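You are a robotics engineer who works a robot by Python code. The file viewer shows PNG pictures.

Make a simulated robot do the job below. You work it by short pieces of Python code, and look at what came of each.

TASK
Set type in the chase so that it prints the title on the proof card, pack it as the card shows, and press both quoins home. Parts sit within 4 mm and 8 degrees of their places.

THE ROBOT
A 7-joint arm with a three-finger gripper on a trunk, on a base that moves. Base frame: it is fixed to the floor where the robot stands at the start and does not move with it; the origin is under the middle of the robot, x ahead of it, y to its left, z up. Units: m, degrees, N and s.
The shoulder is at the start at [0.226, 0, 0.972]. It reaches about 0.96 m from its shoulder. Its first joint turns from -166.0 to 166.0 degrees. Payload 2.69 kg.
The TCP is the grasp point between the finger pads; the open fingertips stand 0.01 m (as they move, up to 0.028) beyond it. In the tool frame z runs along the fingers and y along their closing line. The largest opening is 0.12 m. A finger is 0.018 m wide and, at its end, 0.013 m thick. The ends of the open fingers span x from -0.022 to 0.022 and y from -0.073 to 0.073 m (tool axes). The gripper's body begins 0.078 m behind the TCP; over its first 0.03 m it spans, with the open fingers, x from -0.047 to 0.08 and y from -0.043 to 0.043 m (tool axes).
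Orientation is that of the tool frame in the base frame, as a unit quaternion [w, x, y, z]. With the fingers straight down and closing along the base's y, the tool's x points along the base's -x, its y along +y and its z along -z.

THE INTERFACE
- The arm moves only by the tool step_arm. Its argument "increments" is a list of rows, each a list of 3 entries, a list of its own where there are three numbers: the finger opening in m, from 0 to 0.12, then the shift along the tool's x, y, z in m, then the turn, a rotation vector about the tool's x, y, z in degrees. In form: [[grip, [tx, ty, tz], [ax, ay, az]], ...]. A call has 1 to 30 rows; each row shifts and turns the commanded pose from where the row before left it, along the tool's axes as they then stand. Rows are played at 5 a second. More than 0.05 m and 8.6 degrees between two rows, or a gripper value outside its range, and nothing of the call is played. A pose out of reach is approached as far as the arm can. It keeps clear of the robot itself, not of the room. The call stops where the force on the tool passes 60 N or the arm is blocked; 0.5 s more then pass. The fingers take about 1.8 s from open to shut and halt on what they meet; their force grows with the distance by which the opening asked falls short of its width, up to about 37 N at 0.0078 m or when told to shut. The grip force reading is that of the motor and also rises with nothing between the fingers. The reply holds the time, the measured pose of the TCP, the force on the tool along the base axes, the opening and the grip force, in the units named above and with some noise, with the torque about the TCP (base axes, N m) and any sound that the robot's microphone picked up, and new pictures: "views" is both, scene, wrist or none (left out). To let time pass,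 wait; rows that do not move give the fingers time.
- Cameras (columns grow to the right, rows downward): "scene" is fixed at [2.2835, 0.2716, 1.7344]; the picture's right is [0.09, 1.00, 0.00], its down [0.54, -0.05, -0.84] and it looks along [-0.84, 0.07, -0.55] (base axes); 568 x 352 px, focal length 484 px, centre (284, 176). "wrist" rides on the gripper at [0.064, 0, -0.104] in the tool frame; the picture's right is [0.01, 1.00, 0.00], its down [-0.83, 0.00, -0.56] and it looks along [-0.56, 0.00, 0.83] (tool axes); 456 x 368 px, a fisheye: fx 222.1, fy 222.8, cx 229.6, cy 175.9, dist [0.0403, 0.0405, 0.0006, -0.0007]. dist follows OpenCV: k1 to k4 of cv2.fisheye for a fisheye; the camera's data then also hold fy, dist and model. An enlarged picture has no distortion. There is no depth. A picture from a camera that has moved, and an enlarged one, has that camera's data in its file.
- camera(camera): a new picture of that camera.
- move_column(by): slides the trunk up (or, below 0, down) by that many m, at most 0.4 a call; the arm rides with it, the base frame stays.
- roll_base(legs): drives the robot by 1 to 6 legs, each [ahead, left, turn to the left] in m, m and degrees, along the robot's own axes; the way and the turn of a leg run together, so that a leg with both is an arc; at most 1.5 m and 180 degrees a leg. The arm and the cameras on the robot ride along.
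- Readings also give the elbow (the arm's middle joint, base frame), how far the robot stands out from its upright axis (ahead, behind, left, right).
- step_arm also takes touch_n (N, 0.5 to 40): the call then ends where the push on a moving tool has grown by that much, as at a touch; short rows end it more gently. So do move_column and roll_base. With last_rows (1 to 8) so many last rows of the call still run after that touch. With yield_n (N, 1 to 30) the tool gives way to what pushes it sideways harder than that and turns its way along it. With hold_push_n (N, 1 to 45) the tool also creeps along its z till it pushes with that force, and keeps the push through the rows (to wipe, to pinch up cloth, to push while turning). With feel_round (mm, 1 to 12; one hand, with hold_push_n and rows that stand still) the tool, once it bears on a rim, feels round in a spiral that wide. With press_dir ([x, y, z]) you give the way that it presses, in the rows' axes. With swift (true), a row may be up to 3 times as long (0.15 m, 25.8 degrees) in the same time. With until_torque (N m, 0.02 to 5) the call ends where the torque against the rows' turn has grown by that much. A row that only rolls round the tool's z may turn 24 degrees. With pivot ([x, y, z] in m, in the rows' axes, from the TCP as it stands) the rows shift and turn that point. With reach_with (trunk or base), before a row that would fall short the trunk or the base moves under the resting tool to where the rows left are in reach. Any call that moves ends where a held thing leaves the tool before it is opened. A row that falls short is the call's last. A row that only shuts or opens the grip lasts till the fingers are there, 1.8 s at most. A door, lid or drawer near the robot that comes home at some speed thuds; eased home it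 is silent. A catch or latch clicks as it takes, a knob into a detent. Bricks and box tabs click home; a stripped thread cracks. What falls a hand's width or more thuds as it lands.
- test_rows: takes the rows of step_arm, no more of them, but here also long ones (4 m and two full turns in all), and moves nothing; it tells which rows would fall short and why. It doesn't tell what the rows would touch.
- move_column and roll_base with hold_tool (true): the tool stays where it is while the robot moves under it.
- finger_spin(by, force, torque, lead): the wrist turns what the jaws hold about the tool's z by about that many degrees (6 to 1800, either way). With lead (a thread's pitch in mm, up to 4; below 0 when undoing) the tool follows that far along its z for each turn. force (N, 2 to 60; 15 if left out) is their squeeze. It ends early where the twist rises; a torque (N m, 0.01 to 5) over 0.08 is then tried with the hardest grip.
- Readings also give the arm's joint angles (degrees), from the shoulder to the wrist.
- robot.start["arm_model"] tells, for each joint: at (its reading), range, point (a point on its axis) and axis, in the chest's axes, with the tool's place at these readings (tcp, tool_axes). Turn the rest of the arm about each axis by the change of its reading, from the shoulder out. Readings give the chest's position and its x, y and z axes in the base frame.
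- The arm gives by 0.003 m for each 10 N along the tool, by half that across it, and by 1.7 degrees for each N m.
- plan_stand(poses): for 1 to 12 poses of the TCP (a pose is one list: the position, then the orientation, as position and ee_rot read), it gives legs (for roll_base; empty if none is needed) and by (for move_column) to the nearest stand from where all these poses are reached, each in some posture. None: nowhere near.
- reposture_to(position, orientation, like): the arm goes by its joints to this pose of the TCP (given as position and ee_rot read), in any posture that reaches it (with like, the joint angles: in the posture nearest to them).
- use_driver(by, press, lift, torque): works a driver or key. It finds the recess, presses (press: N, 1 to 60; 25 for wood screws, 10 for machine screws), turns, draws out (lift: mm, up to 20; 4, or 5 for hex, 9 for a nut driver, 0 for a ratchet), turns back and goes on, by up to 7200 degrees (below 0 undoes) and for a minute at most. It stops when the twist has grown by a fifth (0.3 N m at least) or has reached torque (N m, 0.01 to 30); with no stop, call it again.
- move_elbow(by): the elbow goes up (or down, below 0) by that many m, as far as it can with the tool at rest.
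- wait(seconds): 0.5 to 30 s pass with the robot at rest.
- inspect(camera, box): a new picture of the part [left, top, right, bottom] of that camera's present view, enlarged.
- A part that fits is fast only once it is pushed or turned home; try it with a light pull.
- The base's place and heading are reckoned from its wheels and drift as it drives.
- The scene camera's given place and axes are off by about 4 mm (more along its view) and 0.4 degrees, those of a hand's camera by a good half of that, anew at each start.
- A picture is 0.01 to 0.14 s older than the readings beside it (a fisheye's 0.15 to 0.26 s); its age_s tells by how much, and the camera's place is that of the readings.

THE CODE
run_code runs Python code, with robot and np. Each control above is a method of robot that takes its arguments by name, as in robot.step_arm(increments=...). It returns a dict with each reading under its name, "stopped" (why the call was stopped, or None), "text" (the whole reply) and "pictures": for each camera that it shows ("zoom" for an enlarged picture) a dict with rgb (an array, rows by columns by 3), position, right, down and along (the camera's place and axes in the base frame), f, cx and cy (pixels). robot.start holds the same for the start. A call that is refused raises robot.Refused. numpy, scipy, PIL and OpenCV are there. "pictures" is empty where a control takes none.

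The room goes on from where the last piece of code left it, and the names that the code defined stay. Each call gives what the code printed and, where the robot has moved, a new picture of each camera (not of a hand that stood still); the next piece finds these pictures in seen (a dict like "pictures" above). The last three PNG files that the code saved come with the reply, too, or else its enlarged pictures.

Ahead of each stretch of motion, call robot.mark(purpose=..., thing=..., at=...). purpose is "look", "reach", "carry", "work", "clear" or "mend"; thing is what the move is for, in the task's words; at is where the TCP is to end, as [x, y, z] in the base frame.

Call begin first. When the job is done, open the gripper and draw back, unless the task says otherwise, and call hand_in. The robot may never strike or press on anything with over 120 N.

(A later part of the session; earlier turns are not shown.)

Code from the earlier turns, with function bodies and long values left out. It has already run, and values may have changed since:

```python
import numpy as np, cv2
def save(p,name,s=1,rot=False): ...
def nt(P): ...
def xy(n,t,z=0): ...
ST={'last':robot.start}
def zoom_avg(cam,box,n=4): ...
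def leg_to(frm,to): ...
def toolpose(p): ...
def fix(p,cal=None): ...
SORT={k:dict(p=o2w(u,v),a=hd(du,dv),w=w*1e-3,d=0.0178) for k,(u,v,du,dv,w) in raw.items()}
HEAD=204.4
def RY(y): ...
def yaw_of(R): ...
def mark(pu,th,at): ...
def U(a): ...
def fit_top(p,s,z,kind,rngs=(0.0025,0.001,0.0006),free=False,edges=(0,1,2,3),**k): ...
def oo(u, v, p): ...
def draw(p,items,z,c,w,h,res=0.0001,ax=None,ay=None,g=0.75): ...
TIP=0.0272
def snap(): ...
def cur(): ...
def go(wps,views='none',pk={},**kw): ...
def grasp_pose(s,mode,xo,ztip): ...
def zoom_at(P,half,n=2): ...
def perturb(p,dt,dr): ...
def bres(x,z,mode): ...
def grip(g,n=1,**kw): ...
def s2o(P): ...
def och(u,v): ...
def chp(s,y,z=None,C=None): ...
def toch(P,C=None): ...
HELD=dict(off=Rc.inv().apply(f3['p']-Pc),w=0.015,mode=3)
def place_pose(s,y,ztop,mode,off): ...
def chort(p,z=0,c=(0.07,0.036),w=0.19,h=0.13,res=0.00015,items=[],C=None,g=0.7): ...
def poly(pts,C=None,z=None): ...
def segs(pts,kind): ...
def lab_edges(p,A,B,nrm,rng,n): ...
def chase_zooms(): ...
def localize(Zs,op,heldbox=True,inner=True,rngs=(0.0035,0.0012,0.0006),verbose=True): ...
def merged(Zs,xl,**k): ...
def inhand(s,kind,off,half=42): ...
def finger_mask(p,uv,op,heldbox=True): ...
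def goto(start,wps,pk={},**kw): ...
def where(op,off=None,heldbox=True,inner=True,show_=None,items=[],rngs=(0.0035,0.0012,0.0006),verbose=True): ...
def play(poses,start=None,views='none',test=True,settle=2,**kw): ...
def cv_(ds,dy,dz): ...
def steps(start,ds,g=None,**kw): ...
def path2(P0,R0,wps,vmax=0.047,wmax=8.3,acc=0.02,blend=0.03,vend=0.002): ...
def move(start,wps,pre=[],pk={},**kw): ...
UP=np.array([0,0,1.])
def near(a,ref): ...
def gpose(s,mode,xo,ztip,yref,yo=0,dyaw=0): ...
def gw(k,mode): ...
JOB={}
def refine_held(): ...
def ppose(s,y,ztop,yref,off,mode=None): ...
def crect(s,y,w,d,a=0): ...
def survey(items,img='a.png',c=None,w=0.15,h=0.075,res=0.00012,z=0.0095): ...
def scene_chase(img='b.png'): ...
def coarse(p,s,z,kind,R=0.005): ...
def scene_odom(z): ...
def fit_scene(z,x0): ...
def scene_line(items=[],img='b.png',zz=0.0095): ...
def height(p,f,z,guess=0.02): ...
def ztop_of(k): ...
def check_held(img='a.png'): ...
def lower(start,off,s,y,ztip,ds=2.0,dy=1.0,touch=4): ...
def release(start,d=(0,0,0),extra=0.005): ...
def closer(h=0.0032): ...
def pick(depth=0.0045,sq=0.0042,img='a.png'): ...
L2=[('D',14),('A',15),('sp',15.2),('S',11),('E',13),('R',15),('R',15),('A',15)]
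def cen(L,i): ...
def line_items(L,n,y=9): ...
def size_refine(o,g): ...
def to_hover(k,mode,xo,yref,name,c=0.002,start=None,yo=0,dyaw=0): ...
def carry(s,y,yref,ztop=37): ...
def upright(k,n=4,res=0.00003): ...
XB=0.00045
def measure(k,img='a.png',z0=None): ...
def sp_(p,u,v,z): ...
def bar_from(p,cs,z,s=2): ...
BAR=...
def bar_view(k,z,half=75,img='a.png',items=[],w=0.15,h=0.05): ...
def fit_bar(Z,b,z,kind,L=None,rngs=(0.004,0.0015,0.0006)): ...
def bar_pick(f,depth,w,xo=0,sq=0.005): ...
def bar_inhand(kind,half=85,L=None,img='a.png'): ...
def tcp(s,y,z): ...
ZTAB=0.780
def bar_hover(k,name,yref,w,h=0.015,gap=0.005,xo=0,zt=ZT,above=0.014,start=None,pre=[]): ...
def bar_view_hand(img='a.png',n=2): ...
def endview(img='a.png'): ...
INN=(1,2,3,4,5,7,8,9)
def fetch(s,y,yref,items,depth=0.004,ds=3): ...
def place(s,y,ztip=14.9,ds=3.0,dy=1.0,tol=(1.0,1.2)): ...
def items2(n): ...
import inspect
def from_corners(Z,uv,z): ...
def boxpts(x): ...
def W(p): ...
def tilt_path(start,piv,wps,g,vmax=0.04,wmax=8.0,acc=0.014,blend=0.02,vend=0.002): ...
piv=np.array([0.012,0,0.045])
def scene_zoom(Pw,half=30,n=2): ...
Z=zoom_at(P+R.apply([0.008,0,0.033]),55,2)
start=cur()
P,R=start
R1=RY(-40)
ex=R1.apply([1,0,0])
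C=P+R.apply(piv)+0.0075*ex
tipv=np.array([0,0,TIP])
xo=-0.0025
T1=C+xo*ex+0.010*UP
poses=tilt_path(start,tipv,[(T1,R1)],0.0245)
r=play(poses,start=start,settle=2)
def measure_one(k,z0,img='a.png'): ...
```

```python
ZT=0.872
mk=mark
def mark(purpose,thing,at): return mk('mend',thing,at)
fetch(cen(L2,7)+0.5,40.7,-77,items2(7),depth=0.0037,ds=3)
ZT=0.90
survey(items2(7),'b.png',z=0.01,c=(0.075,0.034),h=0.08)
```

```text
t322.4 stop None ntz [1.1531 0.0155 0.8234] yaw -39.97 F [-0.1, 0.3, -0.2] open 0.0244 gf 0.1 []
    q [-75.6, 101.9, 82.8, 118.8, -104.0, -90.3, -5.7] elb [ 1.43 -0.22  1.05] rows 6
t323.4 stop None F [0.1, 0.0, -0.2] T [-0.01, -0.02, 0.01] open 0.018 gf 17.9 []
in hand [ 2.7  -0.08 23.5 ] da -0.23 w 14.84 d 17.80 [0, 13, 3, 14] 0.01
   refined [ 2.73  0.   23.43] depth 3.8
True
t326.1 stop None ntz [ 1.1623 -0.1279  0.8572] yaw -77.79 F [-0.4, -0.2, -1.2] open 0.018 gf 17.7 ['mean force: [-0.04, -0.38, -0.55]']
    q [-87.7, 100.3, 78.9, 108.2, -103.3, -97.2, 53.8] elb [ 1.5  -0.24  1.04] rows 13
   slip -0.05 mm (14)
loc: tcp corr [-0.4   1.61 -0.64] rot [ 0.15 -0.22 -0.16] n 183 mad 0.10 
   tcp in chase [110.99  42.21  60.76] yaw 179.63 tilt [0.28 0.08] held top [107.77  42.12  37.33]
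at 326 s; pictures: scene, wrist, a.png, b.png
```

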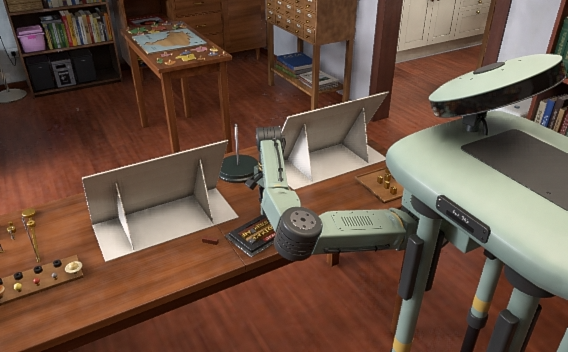

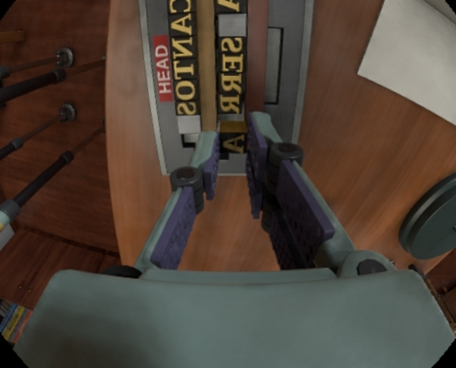

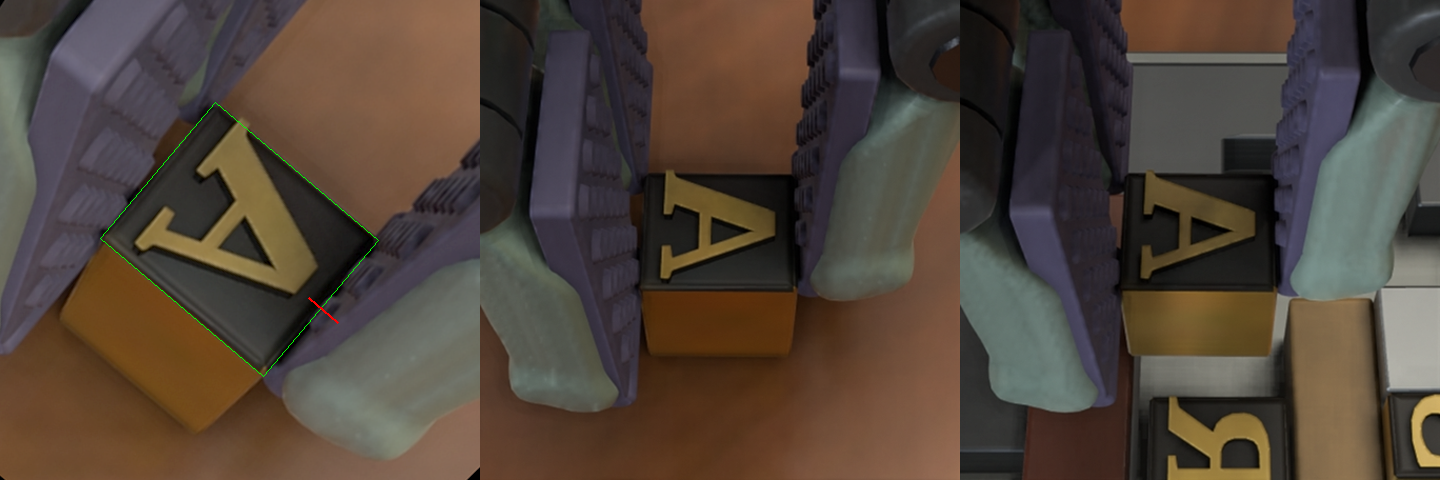

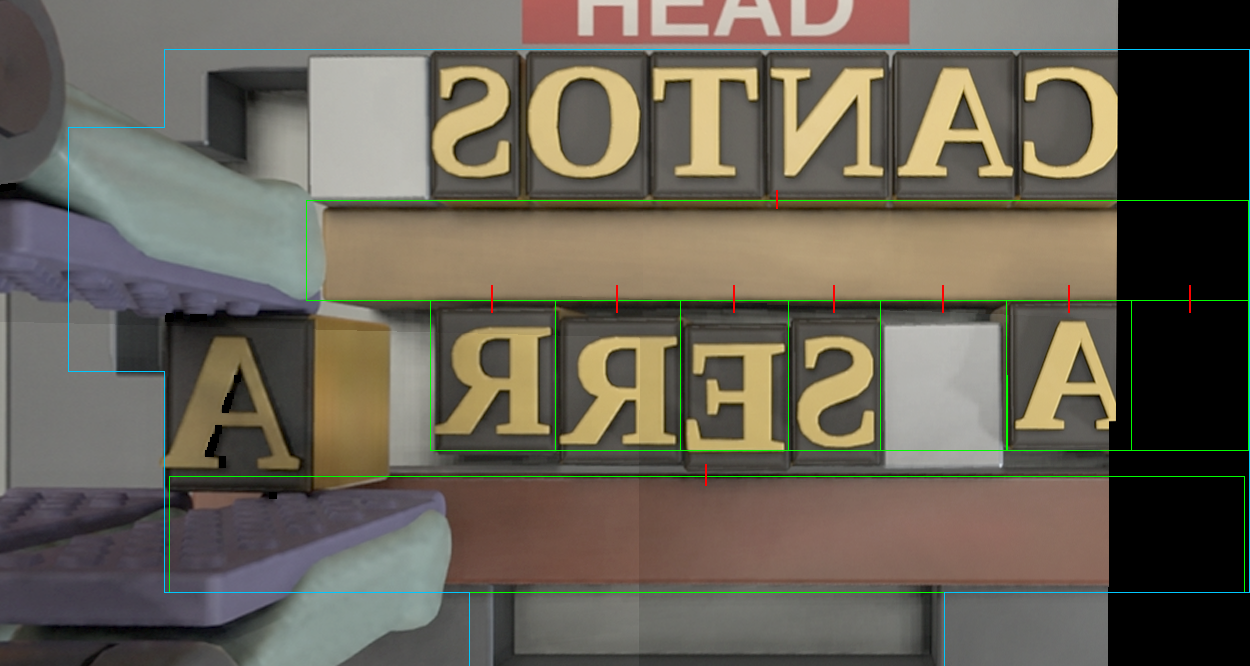

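```python
ok=place(cen(L2,7)+0.1,40.0,ztip=12.3,ds=1.8,dy=0.5);print(ok)
survey(items2(8),'b.png',z=0.01,c=(0.075,0.034),h=0.08)
```

```text
t328.3 stop None ntz [ 1.1632 -0.1277  0.8356] yaw -77.52 F [-0.5, 0.6, 0.1] open 0.018 gf 17.7 ['mean force: [-0.33, -0.05, -0.38]']
    q [-88.3, 98.7, 81.1, 109.9, -101.0, -95.4, 53.1] elb [ 1.5  -0.24  1.03] rows 10
loc: tcp corr [-1.15  0.27 -0.89] rot [ 0.13 -0.12 -0.13] n 179 mad 0.12 
   tcp in chase [110.26  39.91  38.9 ] yaw 179.93 tilt [ 0.18 -0.18] held top [106.97  39.9   15.48]
True
at 328 s; pictures: scene, wrist, c.png, b.png
```

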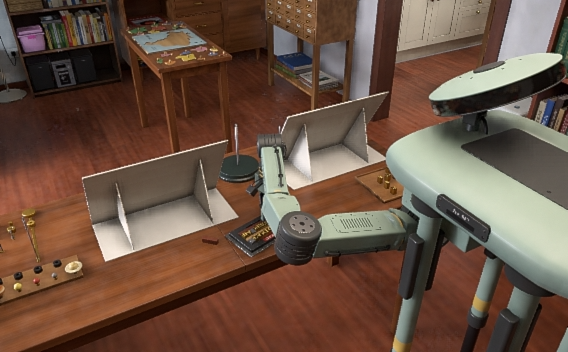

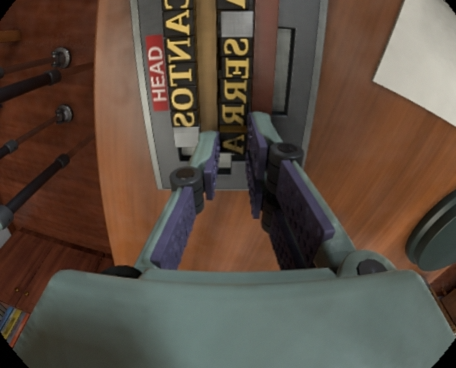

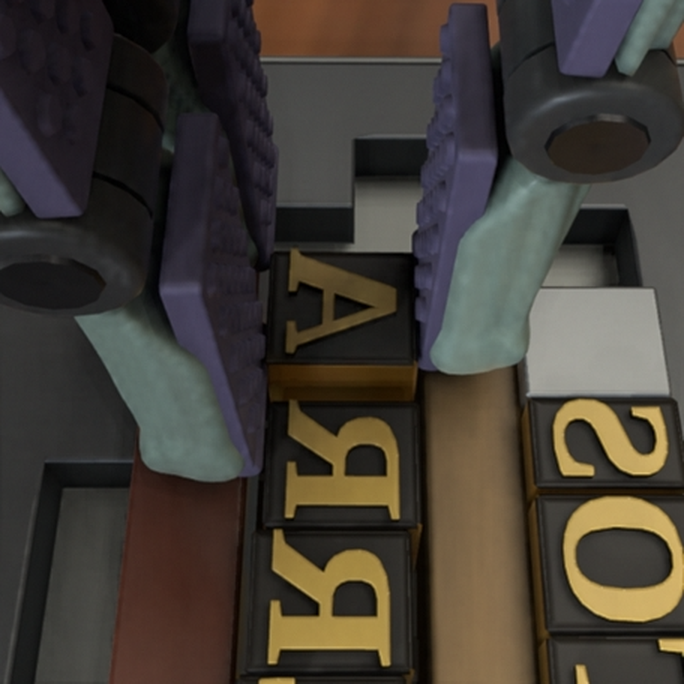

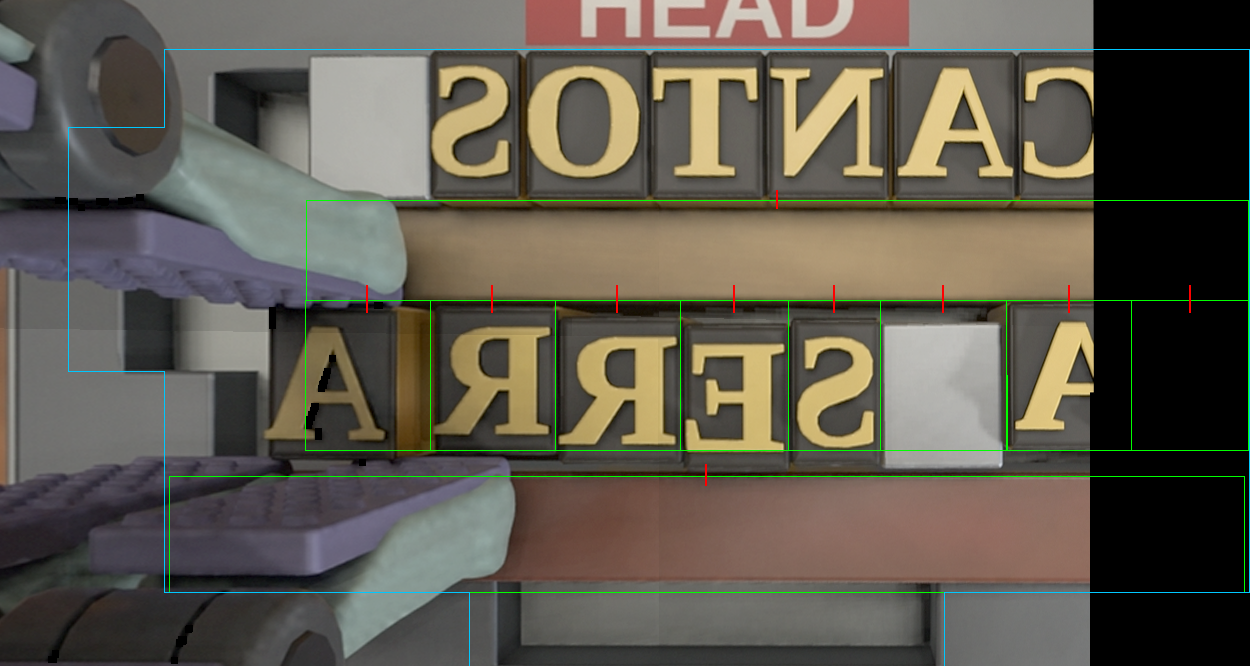

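```python
P,R=ST['loc'];P1=P+cv_(-1.1,0,0);mark('mend','A',P1)
r=play([(P1,R,HELD['g']),(P1,R,HELD['g']),(P1,R,0.0225),(P1,R,0.0225)],start=ST['loc'],settle=0,test=False)
mark=mk
where(0.0225,heldbox=True,inner=INN)
survey(items2(8),'b.png',z=0.01,c=(0.075,0.034),h=0.08)
```

```text
t329.4 stop None ntz [ 1.1638 -0.1296  0.8363] yaw -77.48 F [0.4, -0.4, 0.2] open 0.0221 gf 0.0 ['mean force: [0.24, 0.05, -0.43]']
    q [-88.5, 98.7, 81.0, 109.8, -101.0, -95.5, 53.3] elb [ 1.5  -0.24  1.03] rows 4
loc: tcp corr [-0.7   0.26 -1.28] rot [ 0.19 -0.09 -0.14] n 181 mad 0.11 
   tcp in chase [108.68  39.74  39.21] yaw 179.97 tilt [ 0.08 -0.17]
at 329 s; pictures: scene, wrist, b.png
```

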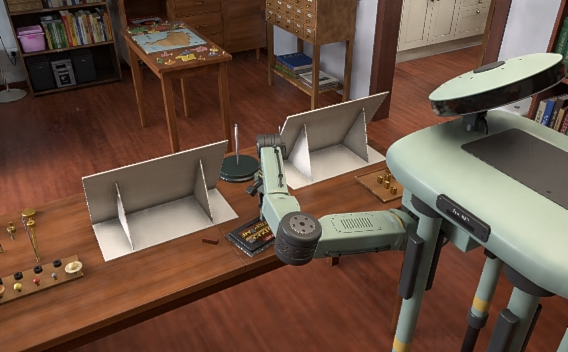

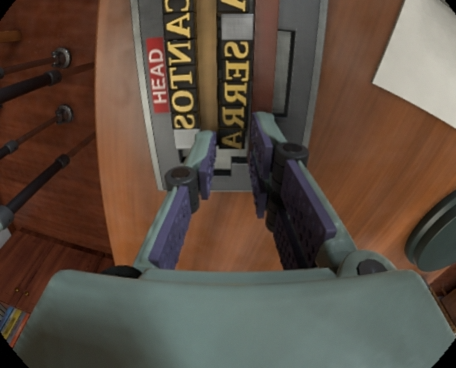

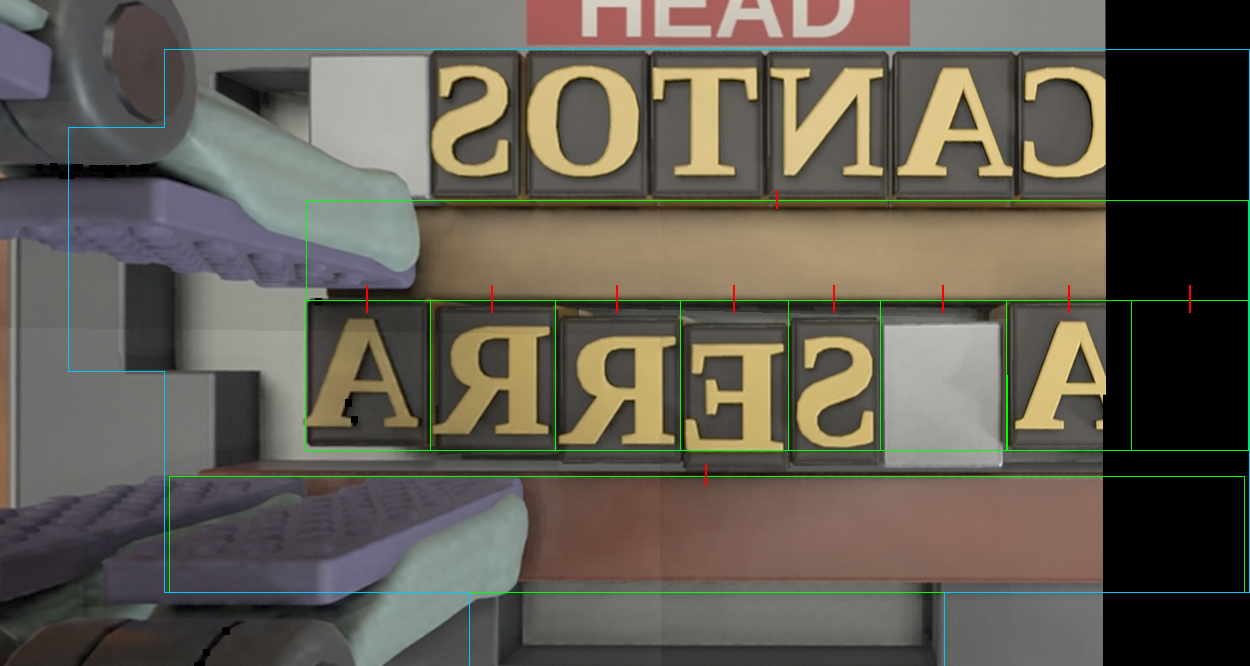

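```python
ZtipA=zoom_at(cur()[0]+cur()[1].apply([0.009,-0.011,0.028]),25,2);PA=cur()
b=dict(BAR['short'],p=xy(1.1336,-0.3213,0.795),a=67.91,d=0.048,w=0.0136);BAR['short']=b
start=cur();y=near(b['a']+90-HEAD,-47);xo=-0.002
P=np.r_[b['p'][:2],ZTAB+0.015+0.011+TIP]+RY(y).apply([xo,0,0]);op=0.0545
JOB.clear();JOB.update(k='short',name='short stick',yref=y,op=op,xo=xo,h=0.015);mark('reach','short stick',P-0.015*UP)
zt=0.876
r=move(start,[(np.r_[start[0][:2],zt],ST['yaw'],ST['g']),(np.r_[P[:2],zt],y,op),(P,y,op)],pk=dict(blend=0.018,acc=0.016))
Z=zoom_at(b['p'],75,2)
f=fit_bar(Z,b,ZTAB+0.015,'any',rngs=(0.003,0.0012,0.0006))
save(draw(Z,[f,b],f['p'][2],f['p'],0.09,0.06,0.00008,ax=U(f['a']),ay=-U(f['a']+90)),'a.png')
ZtipB=zoom_at(cur()[0]+cur()[1].apply([0.009,-0.027,0.028]),25,2);PB=cur()
save(np.hstack([ZtipA['rgb'],ZtipB['rgb']]).astype(np.uint8),'c.png',1.5)
Zc=fix(zoom_avg('wrist',[50,130,190,270],2));save(Zc,'b.png',2)
```

```text
t332.2 stop None ntz [ 1.1315 -0.3208  0.8327] yaw -46.23 F [-0.8, -0.3, -0.1] open 0.0543 gf 0.0 ['mean force: [-0.13, 0.05, -0.09]']
    q [-84.9, 98.3, 86.2, 75.4, -97.0, -95.9, 53.5] elb [ 1.48 -0.24  1.03] rows 13
bar [ 1.1333 -0.322   0.795 ] a 68.32 d 47.83 w 13.25 [20, 19, 19, 20] 0.05
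at 332 s; pictures: scene, wrist, a.png, c.png, b.png
```

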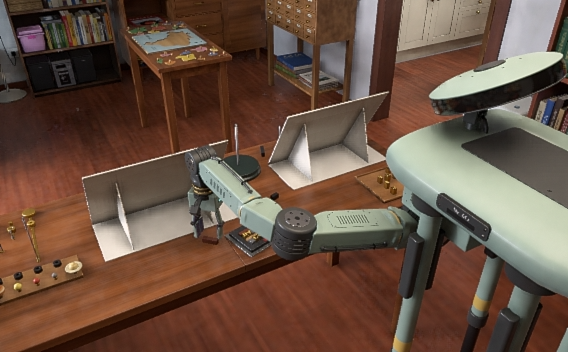

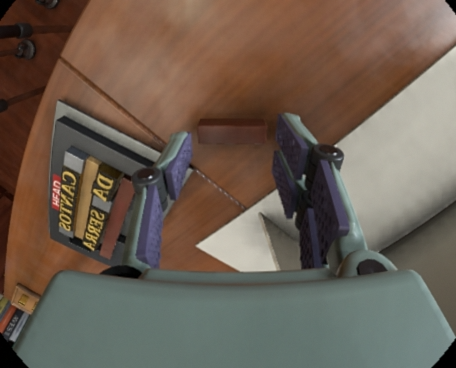

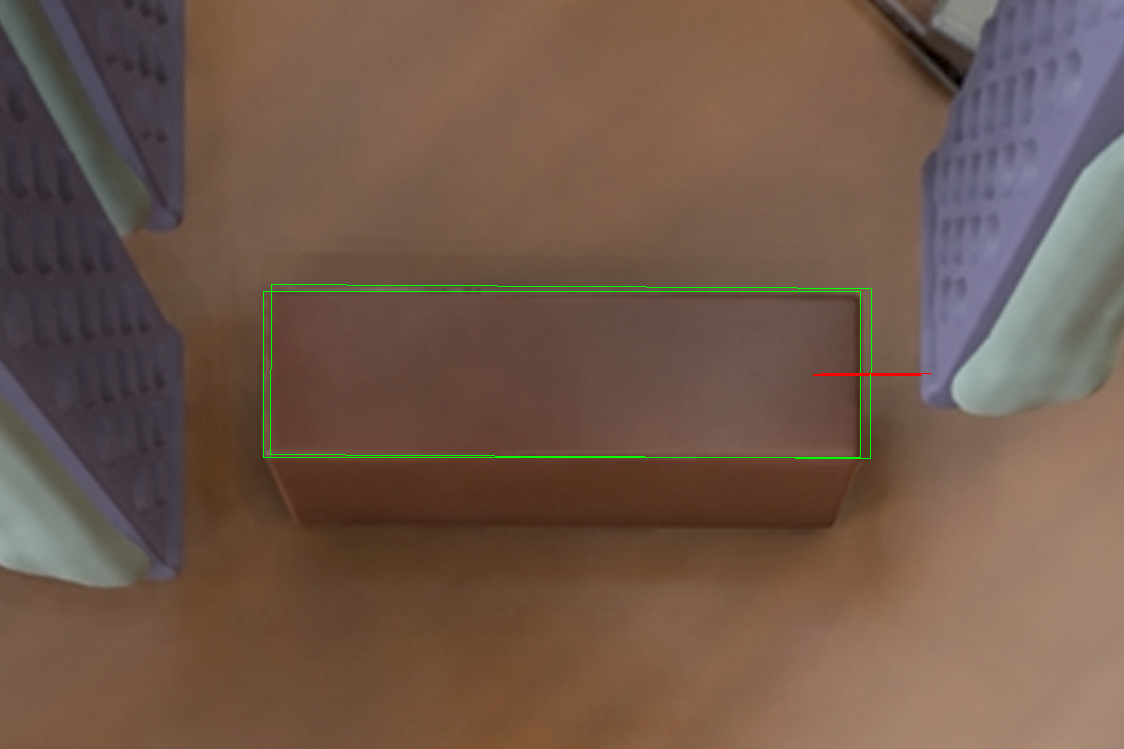

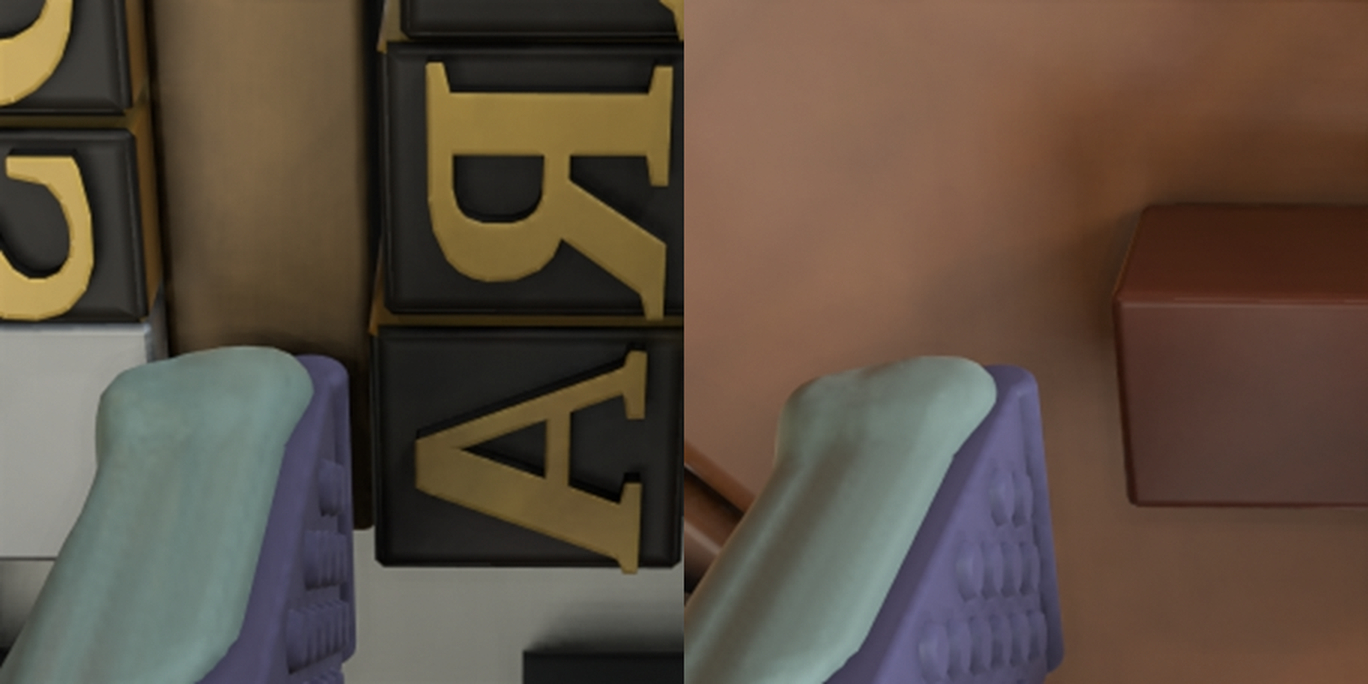

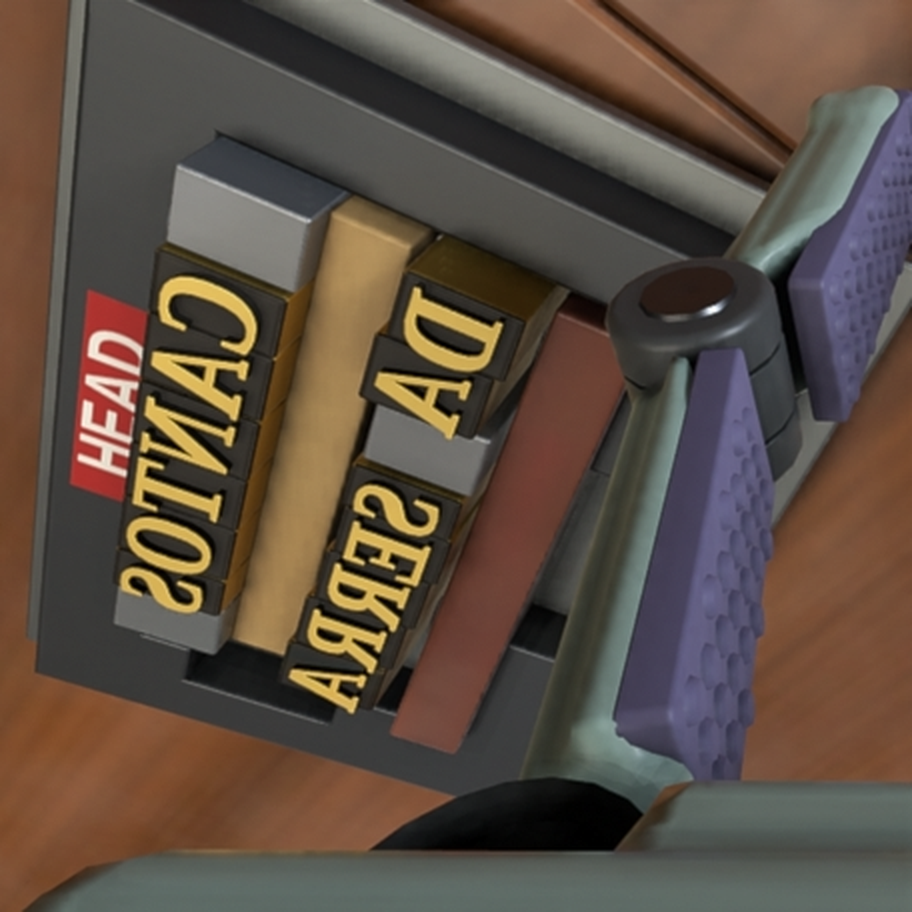

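```python
def ray_tool(Zz,Pp,uv,x=0.009):
    d=np.array(Zz['along'])+np.array(Zz['right'])*(uv[0]-Zz['cx'])/Zz['f']+np.array(Zz['down'])*(uv[1]-Zz['cy'])/Zz['f']
    Pq,Rq=toolpose(Zz['raw']) if 'raw' in Zz else Pp
    o=Rq.inv().apply(np.array(Zz['position'])-Pq);d=Rq.inv().apply(d);return (o+d*(x-o[0])/d[0])*1e3
tA=ray_tool(ZtipA,PA,(335/1.5,356/1.5));tB=ray_tool(ZtipB,PB,(338/1.5,367/1.5));print(tA.round(2),tB.round(2))
```

```text
[  9.   -11.74  27.74] [  9.   -27.93  26.91]
at 332 s; pictures: none, as the robot has not moved
```

```python
T48=0.0267;start=cur();y=near(f['a']+90-HEAD,-47);R=RY(y);depth=0.004
P=f['p']+(T48-depth)*UP+R.apply([xo,0,0]);d=start[0]-P;mark('reach','short stick',P)
poses=[(P+np.r_[d[:2]*a,d[2]*b_],R,op) for a,b_ in((0.3,0.85),(0,0.57),(0,0.3),(0,0.08),(0,0))]
r=play(poses,start=start,settle=1,touch_n=4);ST['yaw']=y
if not r['stopped']:
    r=grip(0.0435,2)
    HELD.clear();HELD.update(k='short',g=0.0435,open=r['opening'],off=np.array([-xo,0,T48-depth]),d=0.048,w=0.0136,mode=2)
    P,R=cur();c=P+R.apply(HELD['off']);Z=zoom_at(c,70,2);a=yaw_of(R)+HEAD-90
    g=fit_top(Z,dict(p=c,a=a,d=0.0478,w=0.0133),c[2],'any',rngs=(0.002,0.001,0.0006),free=True,n=20,edges=(1,3))
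    o=R.inv().apply(g['p']-P);print('in hand',(o*1e3).round(2),'da %.2f w %.2f'%(g['a']-a,g['w']*1e3),g['n'])
    save(draw(Z,[g],c[2],c,0.08,0.05,0.00007,ax=U(a),ay=-U(a+90)),'a.png');HELD['Z']=Z;HELD['raw_off']=o
```

```text
t333.6 stop None ntz [ 1.1335 -0.3191  0.8172] yaw -46.30 F [-0.2, 0.4, 0.4] open 0.0543 gf 0.0 []
    q [-85.2, 96.9, 86.7, 76.4, -95.9, -94.9, 53.1] elb [ 1.48 -0.24  1.02] rows 6
t334.6 stop None F [0.1, -0.5, 0.1] T [0.01, 0.0, -0.01] open 0.0485 gf 16.9 []
in hand [ 3.56 -0.   22.69] da -0.02 w 13.23 [20, 20]
at 335 s; pictures: scene, wrist, a.png
```

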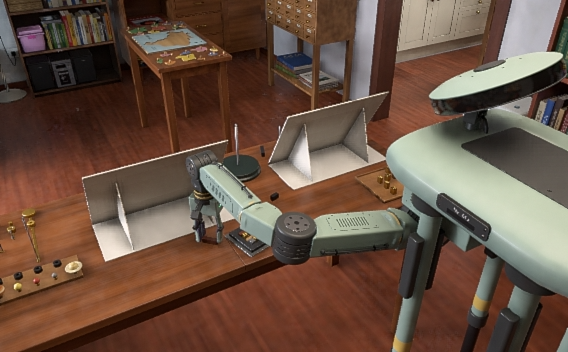

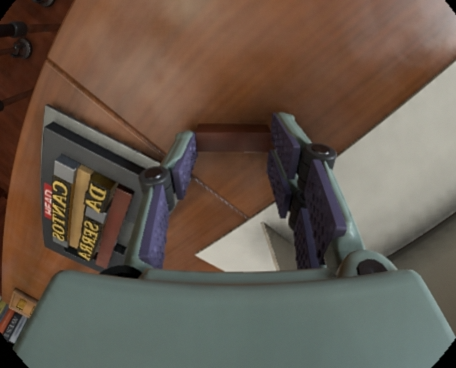

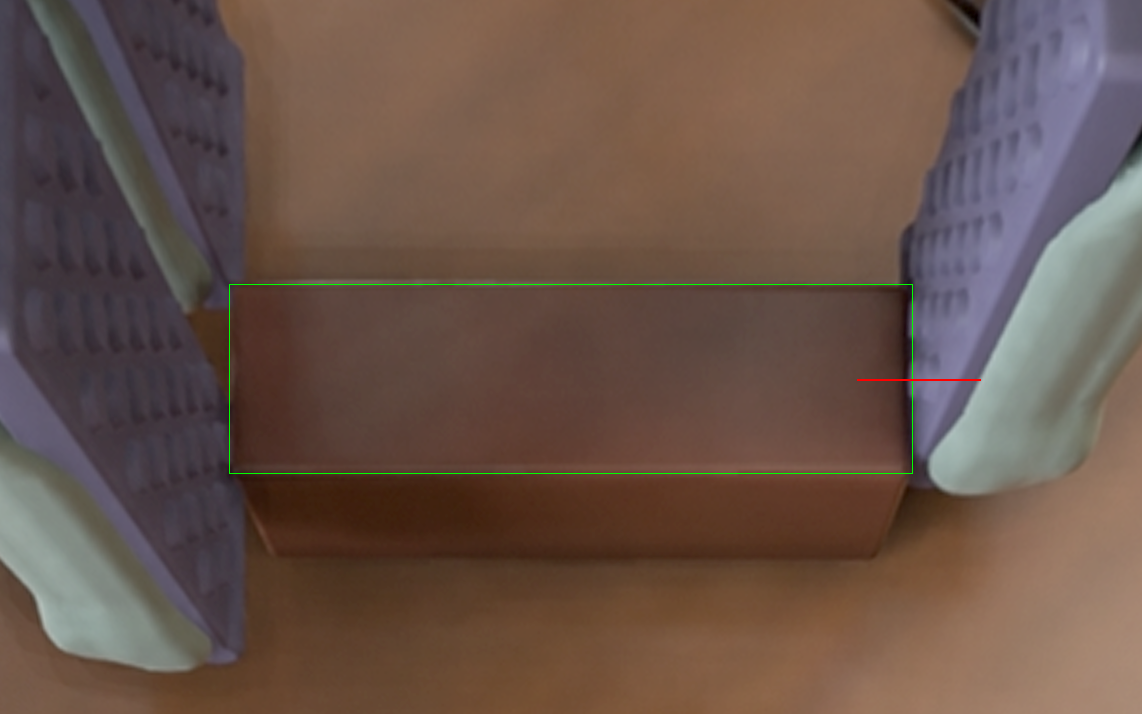

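```python
HELD['off']=np.array([0.00356+XB,0,0.0227]);off=HELD['off']
start=cur();P,yw=ppose(121.8,25.8,30,-77,off);mark('carry','short stick',P-0.019*UP)
r=move(start,[(np.r_[start[0][:2],0.87],ST['yaw'],HELD['g']),(np.r_[P[:2],0.87],yw,HELD['g']),(P,yw,HELD['g'])],pk=dict(blend=0.018,acc=0.016))
where(HELD['open'],off,inner=(1,2,3,7,8,9),verbose=2)
survey(items2(8),'b.png',z=0.0,c=(0.095,0.034),h=0.12)
P,R=cur();c=P+R.apply(HELD['raw_off']);Z=zoom_at(c,70,2);a=yaw_of(R)+HEAD-90
g=fit_top(Z,dict(p=c,a=a,d=0.0478,w=0.0133),c[2],'any',rngs=(0.001,0.0006),free=True,n=20,edges=(1,3))
print('in hand',(R.inv().apply(g['p']-P)*1e3).round(2),'da %.2f w %.2f'%(g['a']-a,g['w']*1e3),g['n']);save(Z,'a.png',2)
```

```text
t337.4 stop None ntz [ 1.1734 -0.1099  0.8491] yaw -77.69 F [0.5, -0.5, -0.7] open 0.0485 gf 17.3 ['mean force: [-0.09, -0.12, -0.36]']
    q [-88.5, 100.2, 79.6, 112.5, -103.5, -96.0, 50.6] elb [ 1.51 -0.24  1.04] rows 13
loc: tcp corr [-1.15  1.15 -0.47] rot [ 0.35 -0.06 -0.16] n 163 mad 0.10 {0: (21, 0.04), 1: (20, -0.06), 2: (21, -0.14), 3: (10, -0.19), 4: (27, -0.1), 6: (29, -0.09), 12: (27, 0.2), 13: (4, 0.26), 11: (4, -0.01)}
   tcp in chase [125.42  27.03  52.86] yaw 179.74 tilt [0.49 0.36] held top [121.41  26.81  30.16]
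in hand [ 3.15 -0.   22.69] da 0.14 w 12.55 [20, 17]
at 337 s; pictures: scene, wrist, b.png, a.png
```

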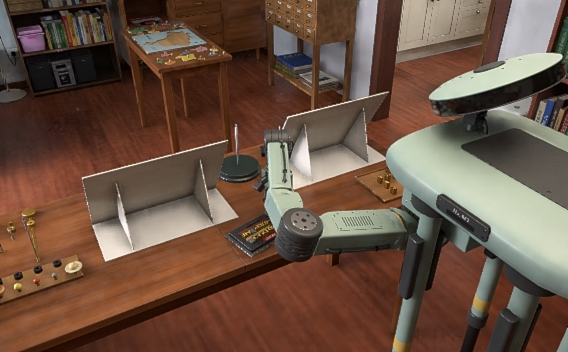

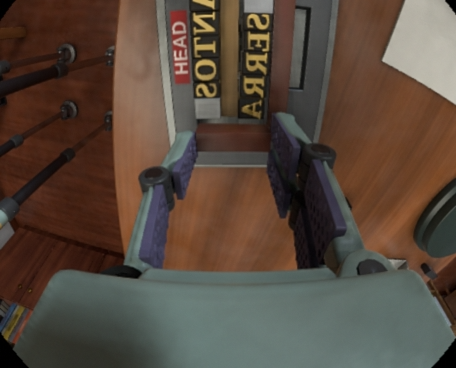

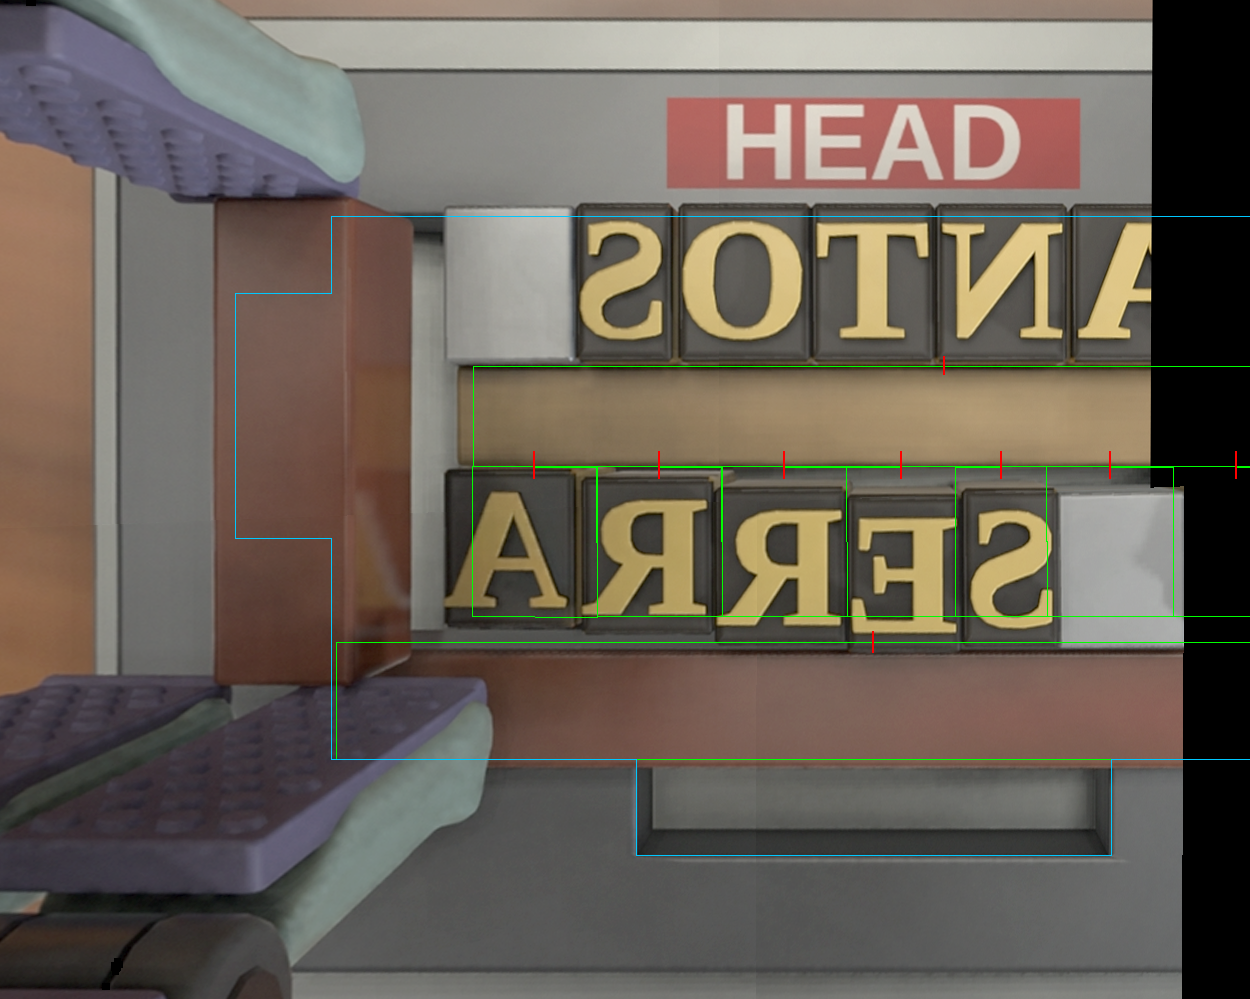

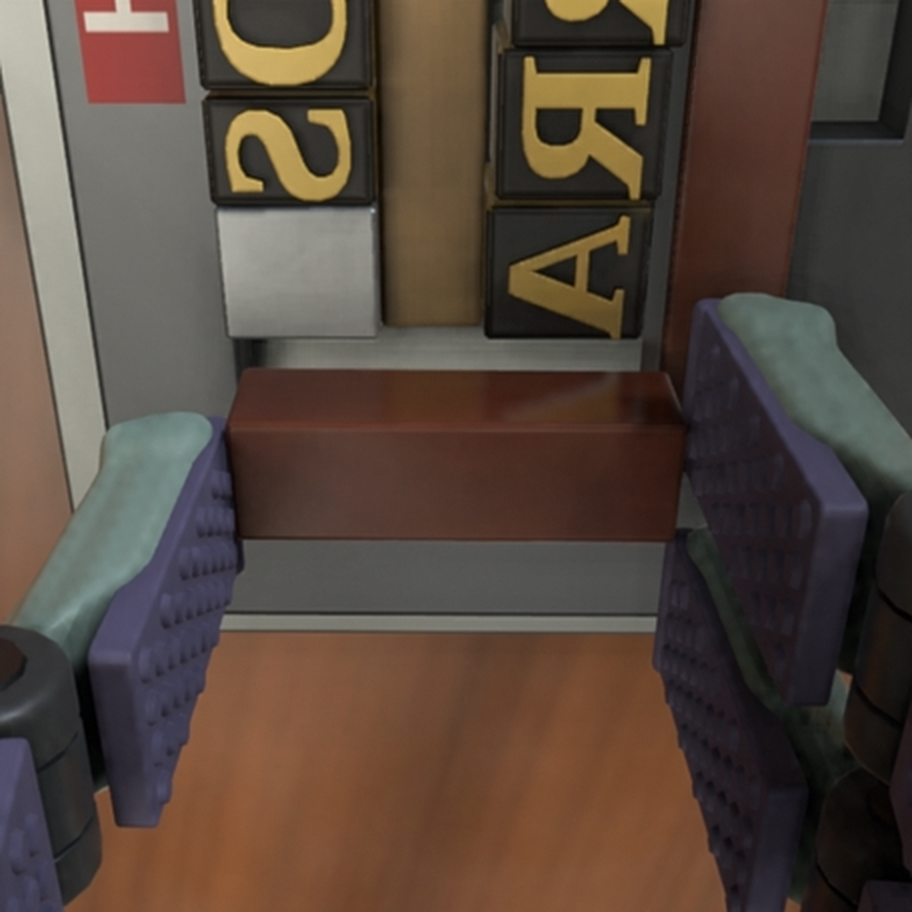

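```python
r=lower(ST['loc'],off,120.8,25.9,7.3,ds=1.1,dy=0.0,touch=3.5)
Pn,Rn=where(HELD['open'],off,inner=(1,2,3,7,8,9))
P,R=cur();save(zoom_at(P+R.apply(off),70,2),'a.png',2)
```

```text
t339.4 stop None ntz [ 1.1757 -0.1097  0.8301] yaw -77.23 F [-0.5, -0.6, 0.4] open 0.0485 gf 16.5 ['mean force: [0.22, 0.2, -0.17]']
    q [-89.2, 98.5, 81.0, 114.1, -101.1, -94.5, 49.6] elb [ 1.51 -0.25  1.03] rows 9
loc: tcp corr [-1.1   1.65 -0.17] rot [ 0.16 -0.15 -0.04] n 190 mad 0.10 
   tcp in chase [125.2   25.23  34.16] yaw -179.68 tilt [ 0.04 -0.23] held top [121.11  25.25  11.47]
at 339 s; pictures: scene, wrist, a.png
```

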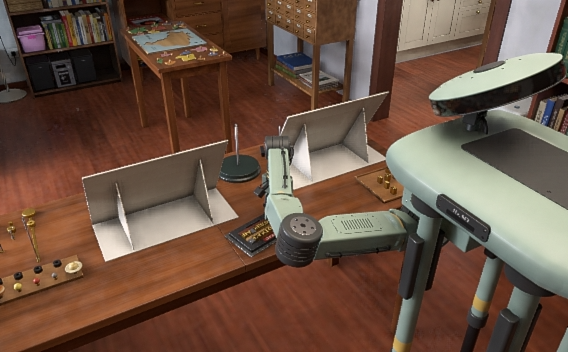

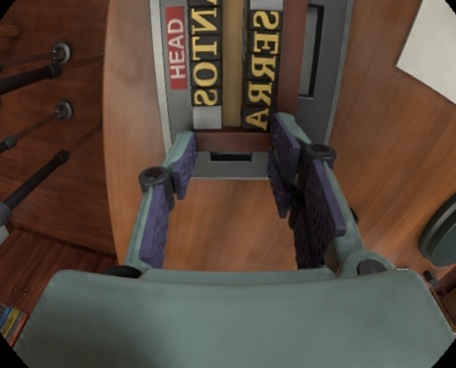

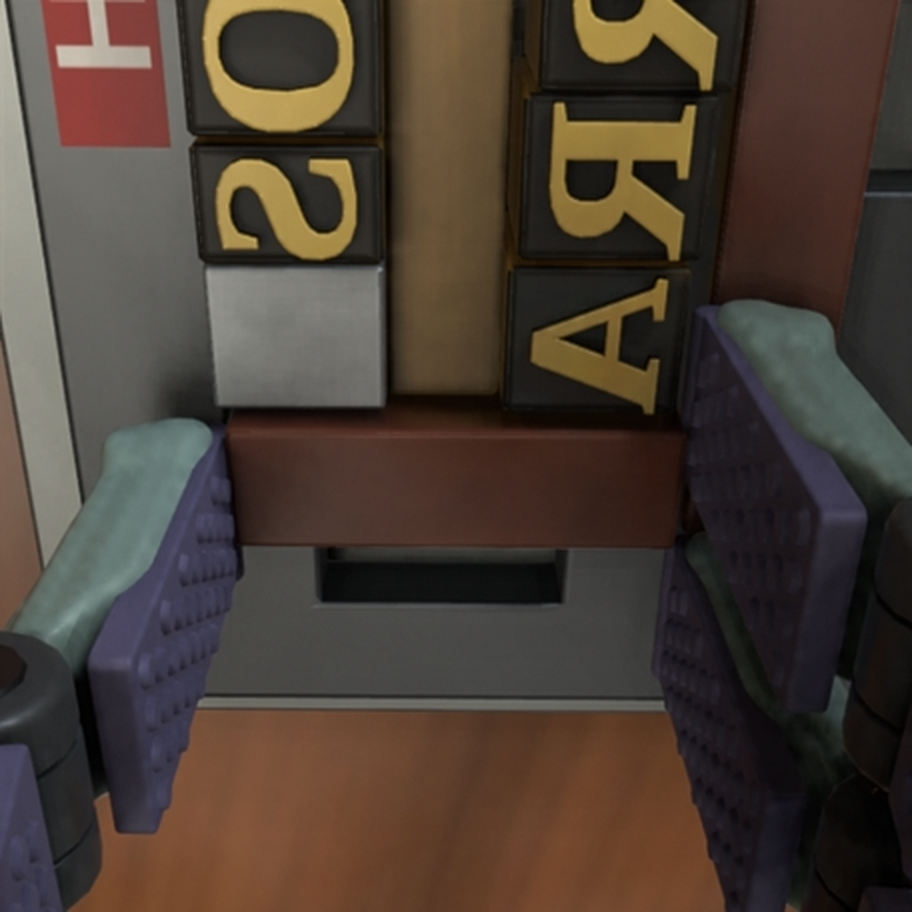

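```python
P,R=cur();mark('clear','short stick',P+0.04*UP)
r=grip(0.0535,2)
where(0.0535,heldbox=False,inner=(1,2,3,7,8,9))
survey(items2(8)+[crect(120.2,24,14,48)] if False else items2(8),'b.png',z=0.0045,c=(0.095,0.034),h=0.1)
am=robot.start['arm_model'];print(am)
print(r['text'])
```

```text
t340.2 stop None F [-0.5, 0.1, 0.3] T [0.03, -0.01, 0.0] open 0.0537 gf 0.1 []
loc: tcp corr [-1.1   1.71 -0.19] rot [ 0.14 -0.15 -0.04] n 213 mad 0.10 
   tcp in chase [125.2   25.28  34.23] yaw -179.67 tilt [ 0.05 -0.25]
{'at': [-9.12, 113.1, 67.59, 103.0, -118.47, -104.64, -102.19], 'range': [[-164.0, 164.0], [-66.0, 124.0], [-147.0, 147.0], [2.0, 147.0], [-164.0, 164.0], [-115.0, 115.0], [-172.0, 172.0]], 'point': [[0.1, 0.0, 0.1], [0.1, 0.0, 0.0], [0.1981, 0.0157, 0.0424], [0.4269, 0.0194, 0.1536], [0.4345, -0.0919, 0.1991], [0.3842, -0.3233, 0.2611], [0.3842, -0.3233, 0.1911]], 'axis': [[0.0, 0.0, -1.0], [0.1585, -0.9874, 0.0], [0.9082, 0.1458, 0.3923], [0.4185, -0.3189, -0.8504], [-0.2054, -0.9453, 0.2534], [-0.9772, 0.2124, 0.0001], [-0.0002, -0.0007, -1.0]], 'slides': [False, False, False, False, False, False, False], 'tcp': [0.3841, -0.3235, 0.0257], 'tool_axes': [[-1.0, 0.0012, 0.0002], [0.0012, 1.0, -0.0007], [-0.0002, -0.0007, -1.0]]}
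time_s: 340.2
position: [1.1157, 0.3842, 0.8316]
ee_rot: [0.002, 0.896, -0.444, 0.001]
wrist_force: [-0.5, 0.1, 0.3]
mean force: [0.03, 0.3, -0.2]
ft_torque: [0.03, -0.01, 0.0]
opening: 0.0537
grasp_force: 0.1
joint angles: [-89.2, 98.5, 81.0, 114.1, -101.1, -94.6, 49.6]
elbow: [1.475, 0.3989, 1.0286]
joints allow a turn about the tool's z of: [120.0, -150.0]
trunk travel left (down, up): [-0.547, 0.066]
robot x, y, heading: [1.5861, 0.8266, -157.2]
stands out: [0.654, 0.306, 0.423, 0.306]
chest position: [1.468, 0.7801, 0.9715]
chest axes: [[-0.9225, -0.3859, 0.0], [0.3859, -0.9225, 0.0], [0.0, 0.0, 1.0]]
at 340 s; pictures: scene, wrist, b.png
```

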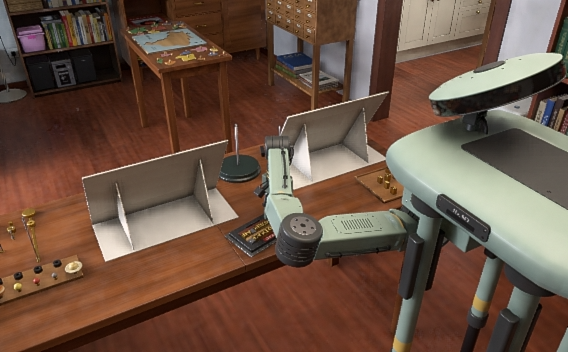

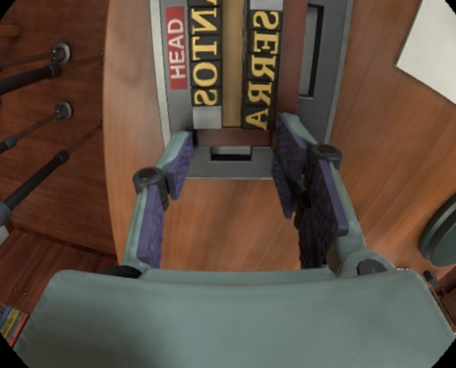

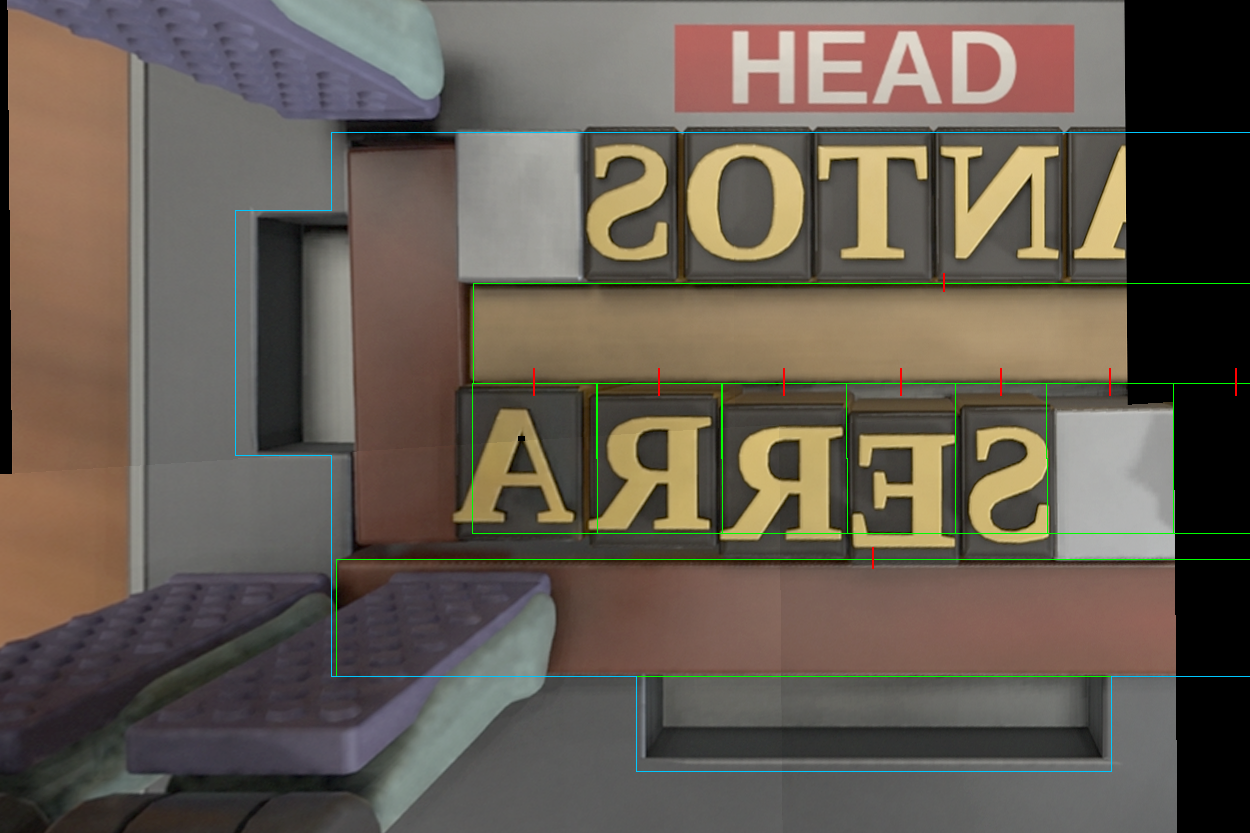

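```python
SZ=zoom_avg('scene',[200,100,330,200],3);save(SZ,'a.png',2)
print(SZ['rgb'].shape)
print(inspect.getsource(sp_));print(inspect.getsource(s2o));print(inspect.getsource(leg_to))
sp=robot.start['pictures'];print(sp.keys())
save(sp['wrist'],'b.png',2);save(sp['scene'],'c.png',2)
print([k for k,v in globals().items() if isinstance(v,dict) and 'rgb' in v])
```

```text
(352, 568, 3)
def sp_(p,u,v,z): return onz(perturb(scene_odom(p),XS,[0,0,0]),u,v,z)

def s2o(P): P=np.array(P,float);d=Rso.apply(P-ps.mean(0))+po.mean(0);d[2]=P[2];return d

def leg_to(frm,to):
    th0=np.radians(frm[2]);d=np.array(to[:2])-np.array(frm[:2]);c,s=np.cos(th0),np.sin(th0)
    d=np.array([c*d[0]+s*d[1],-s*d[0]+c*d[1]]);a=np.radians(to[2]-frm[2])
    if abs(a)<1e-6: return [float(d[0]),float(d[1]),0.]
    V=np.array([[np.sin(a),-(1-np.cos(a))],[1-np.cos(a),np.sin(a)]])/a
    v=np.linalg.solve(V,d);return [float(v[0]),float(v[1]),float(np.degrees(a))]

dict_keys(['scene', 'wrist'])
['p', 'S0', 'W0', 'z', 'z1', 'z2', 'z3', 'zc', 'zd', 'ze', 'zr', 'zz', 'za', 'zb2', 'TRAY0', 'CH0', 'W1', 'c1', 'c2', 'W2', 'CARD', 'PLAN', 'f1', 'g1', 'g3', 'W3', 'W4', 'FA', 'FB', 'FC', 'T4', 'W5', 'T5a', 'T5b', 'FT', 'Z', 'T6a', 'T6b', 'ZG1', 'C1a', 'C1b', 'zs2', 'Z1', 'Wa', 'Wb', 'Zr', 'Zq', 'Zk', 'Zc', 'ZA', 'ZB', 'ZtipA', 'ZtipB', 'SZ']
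at 340 s; pictures: a.png, b.png, c.png
```

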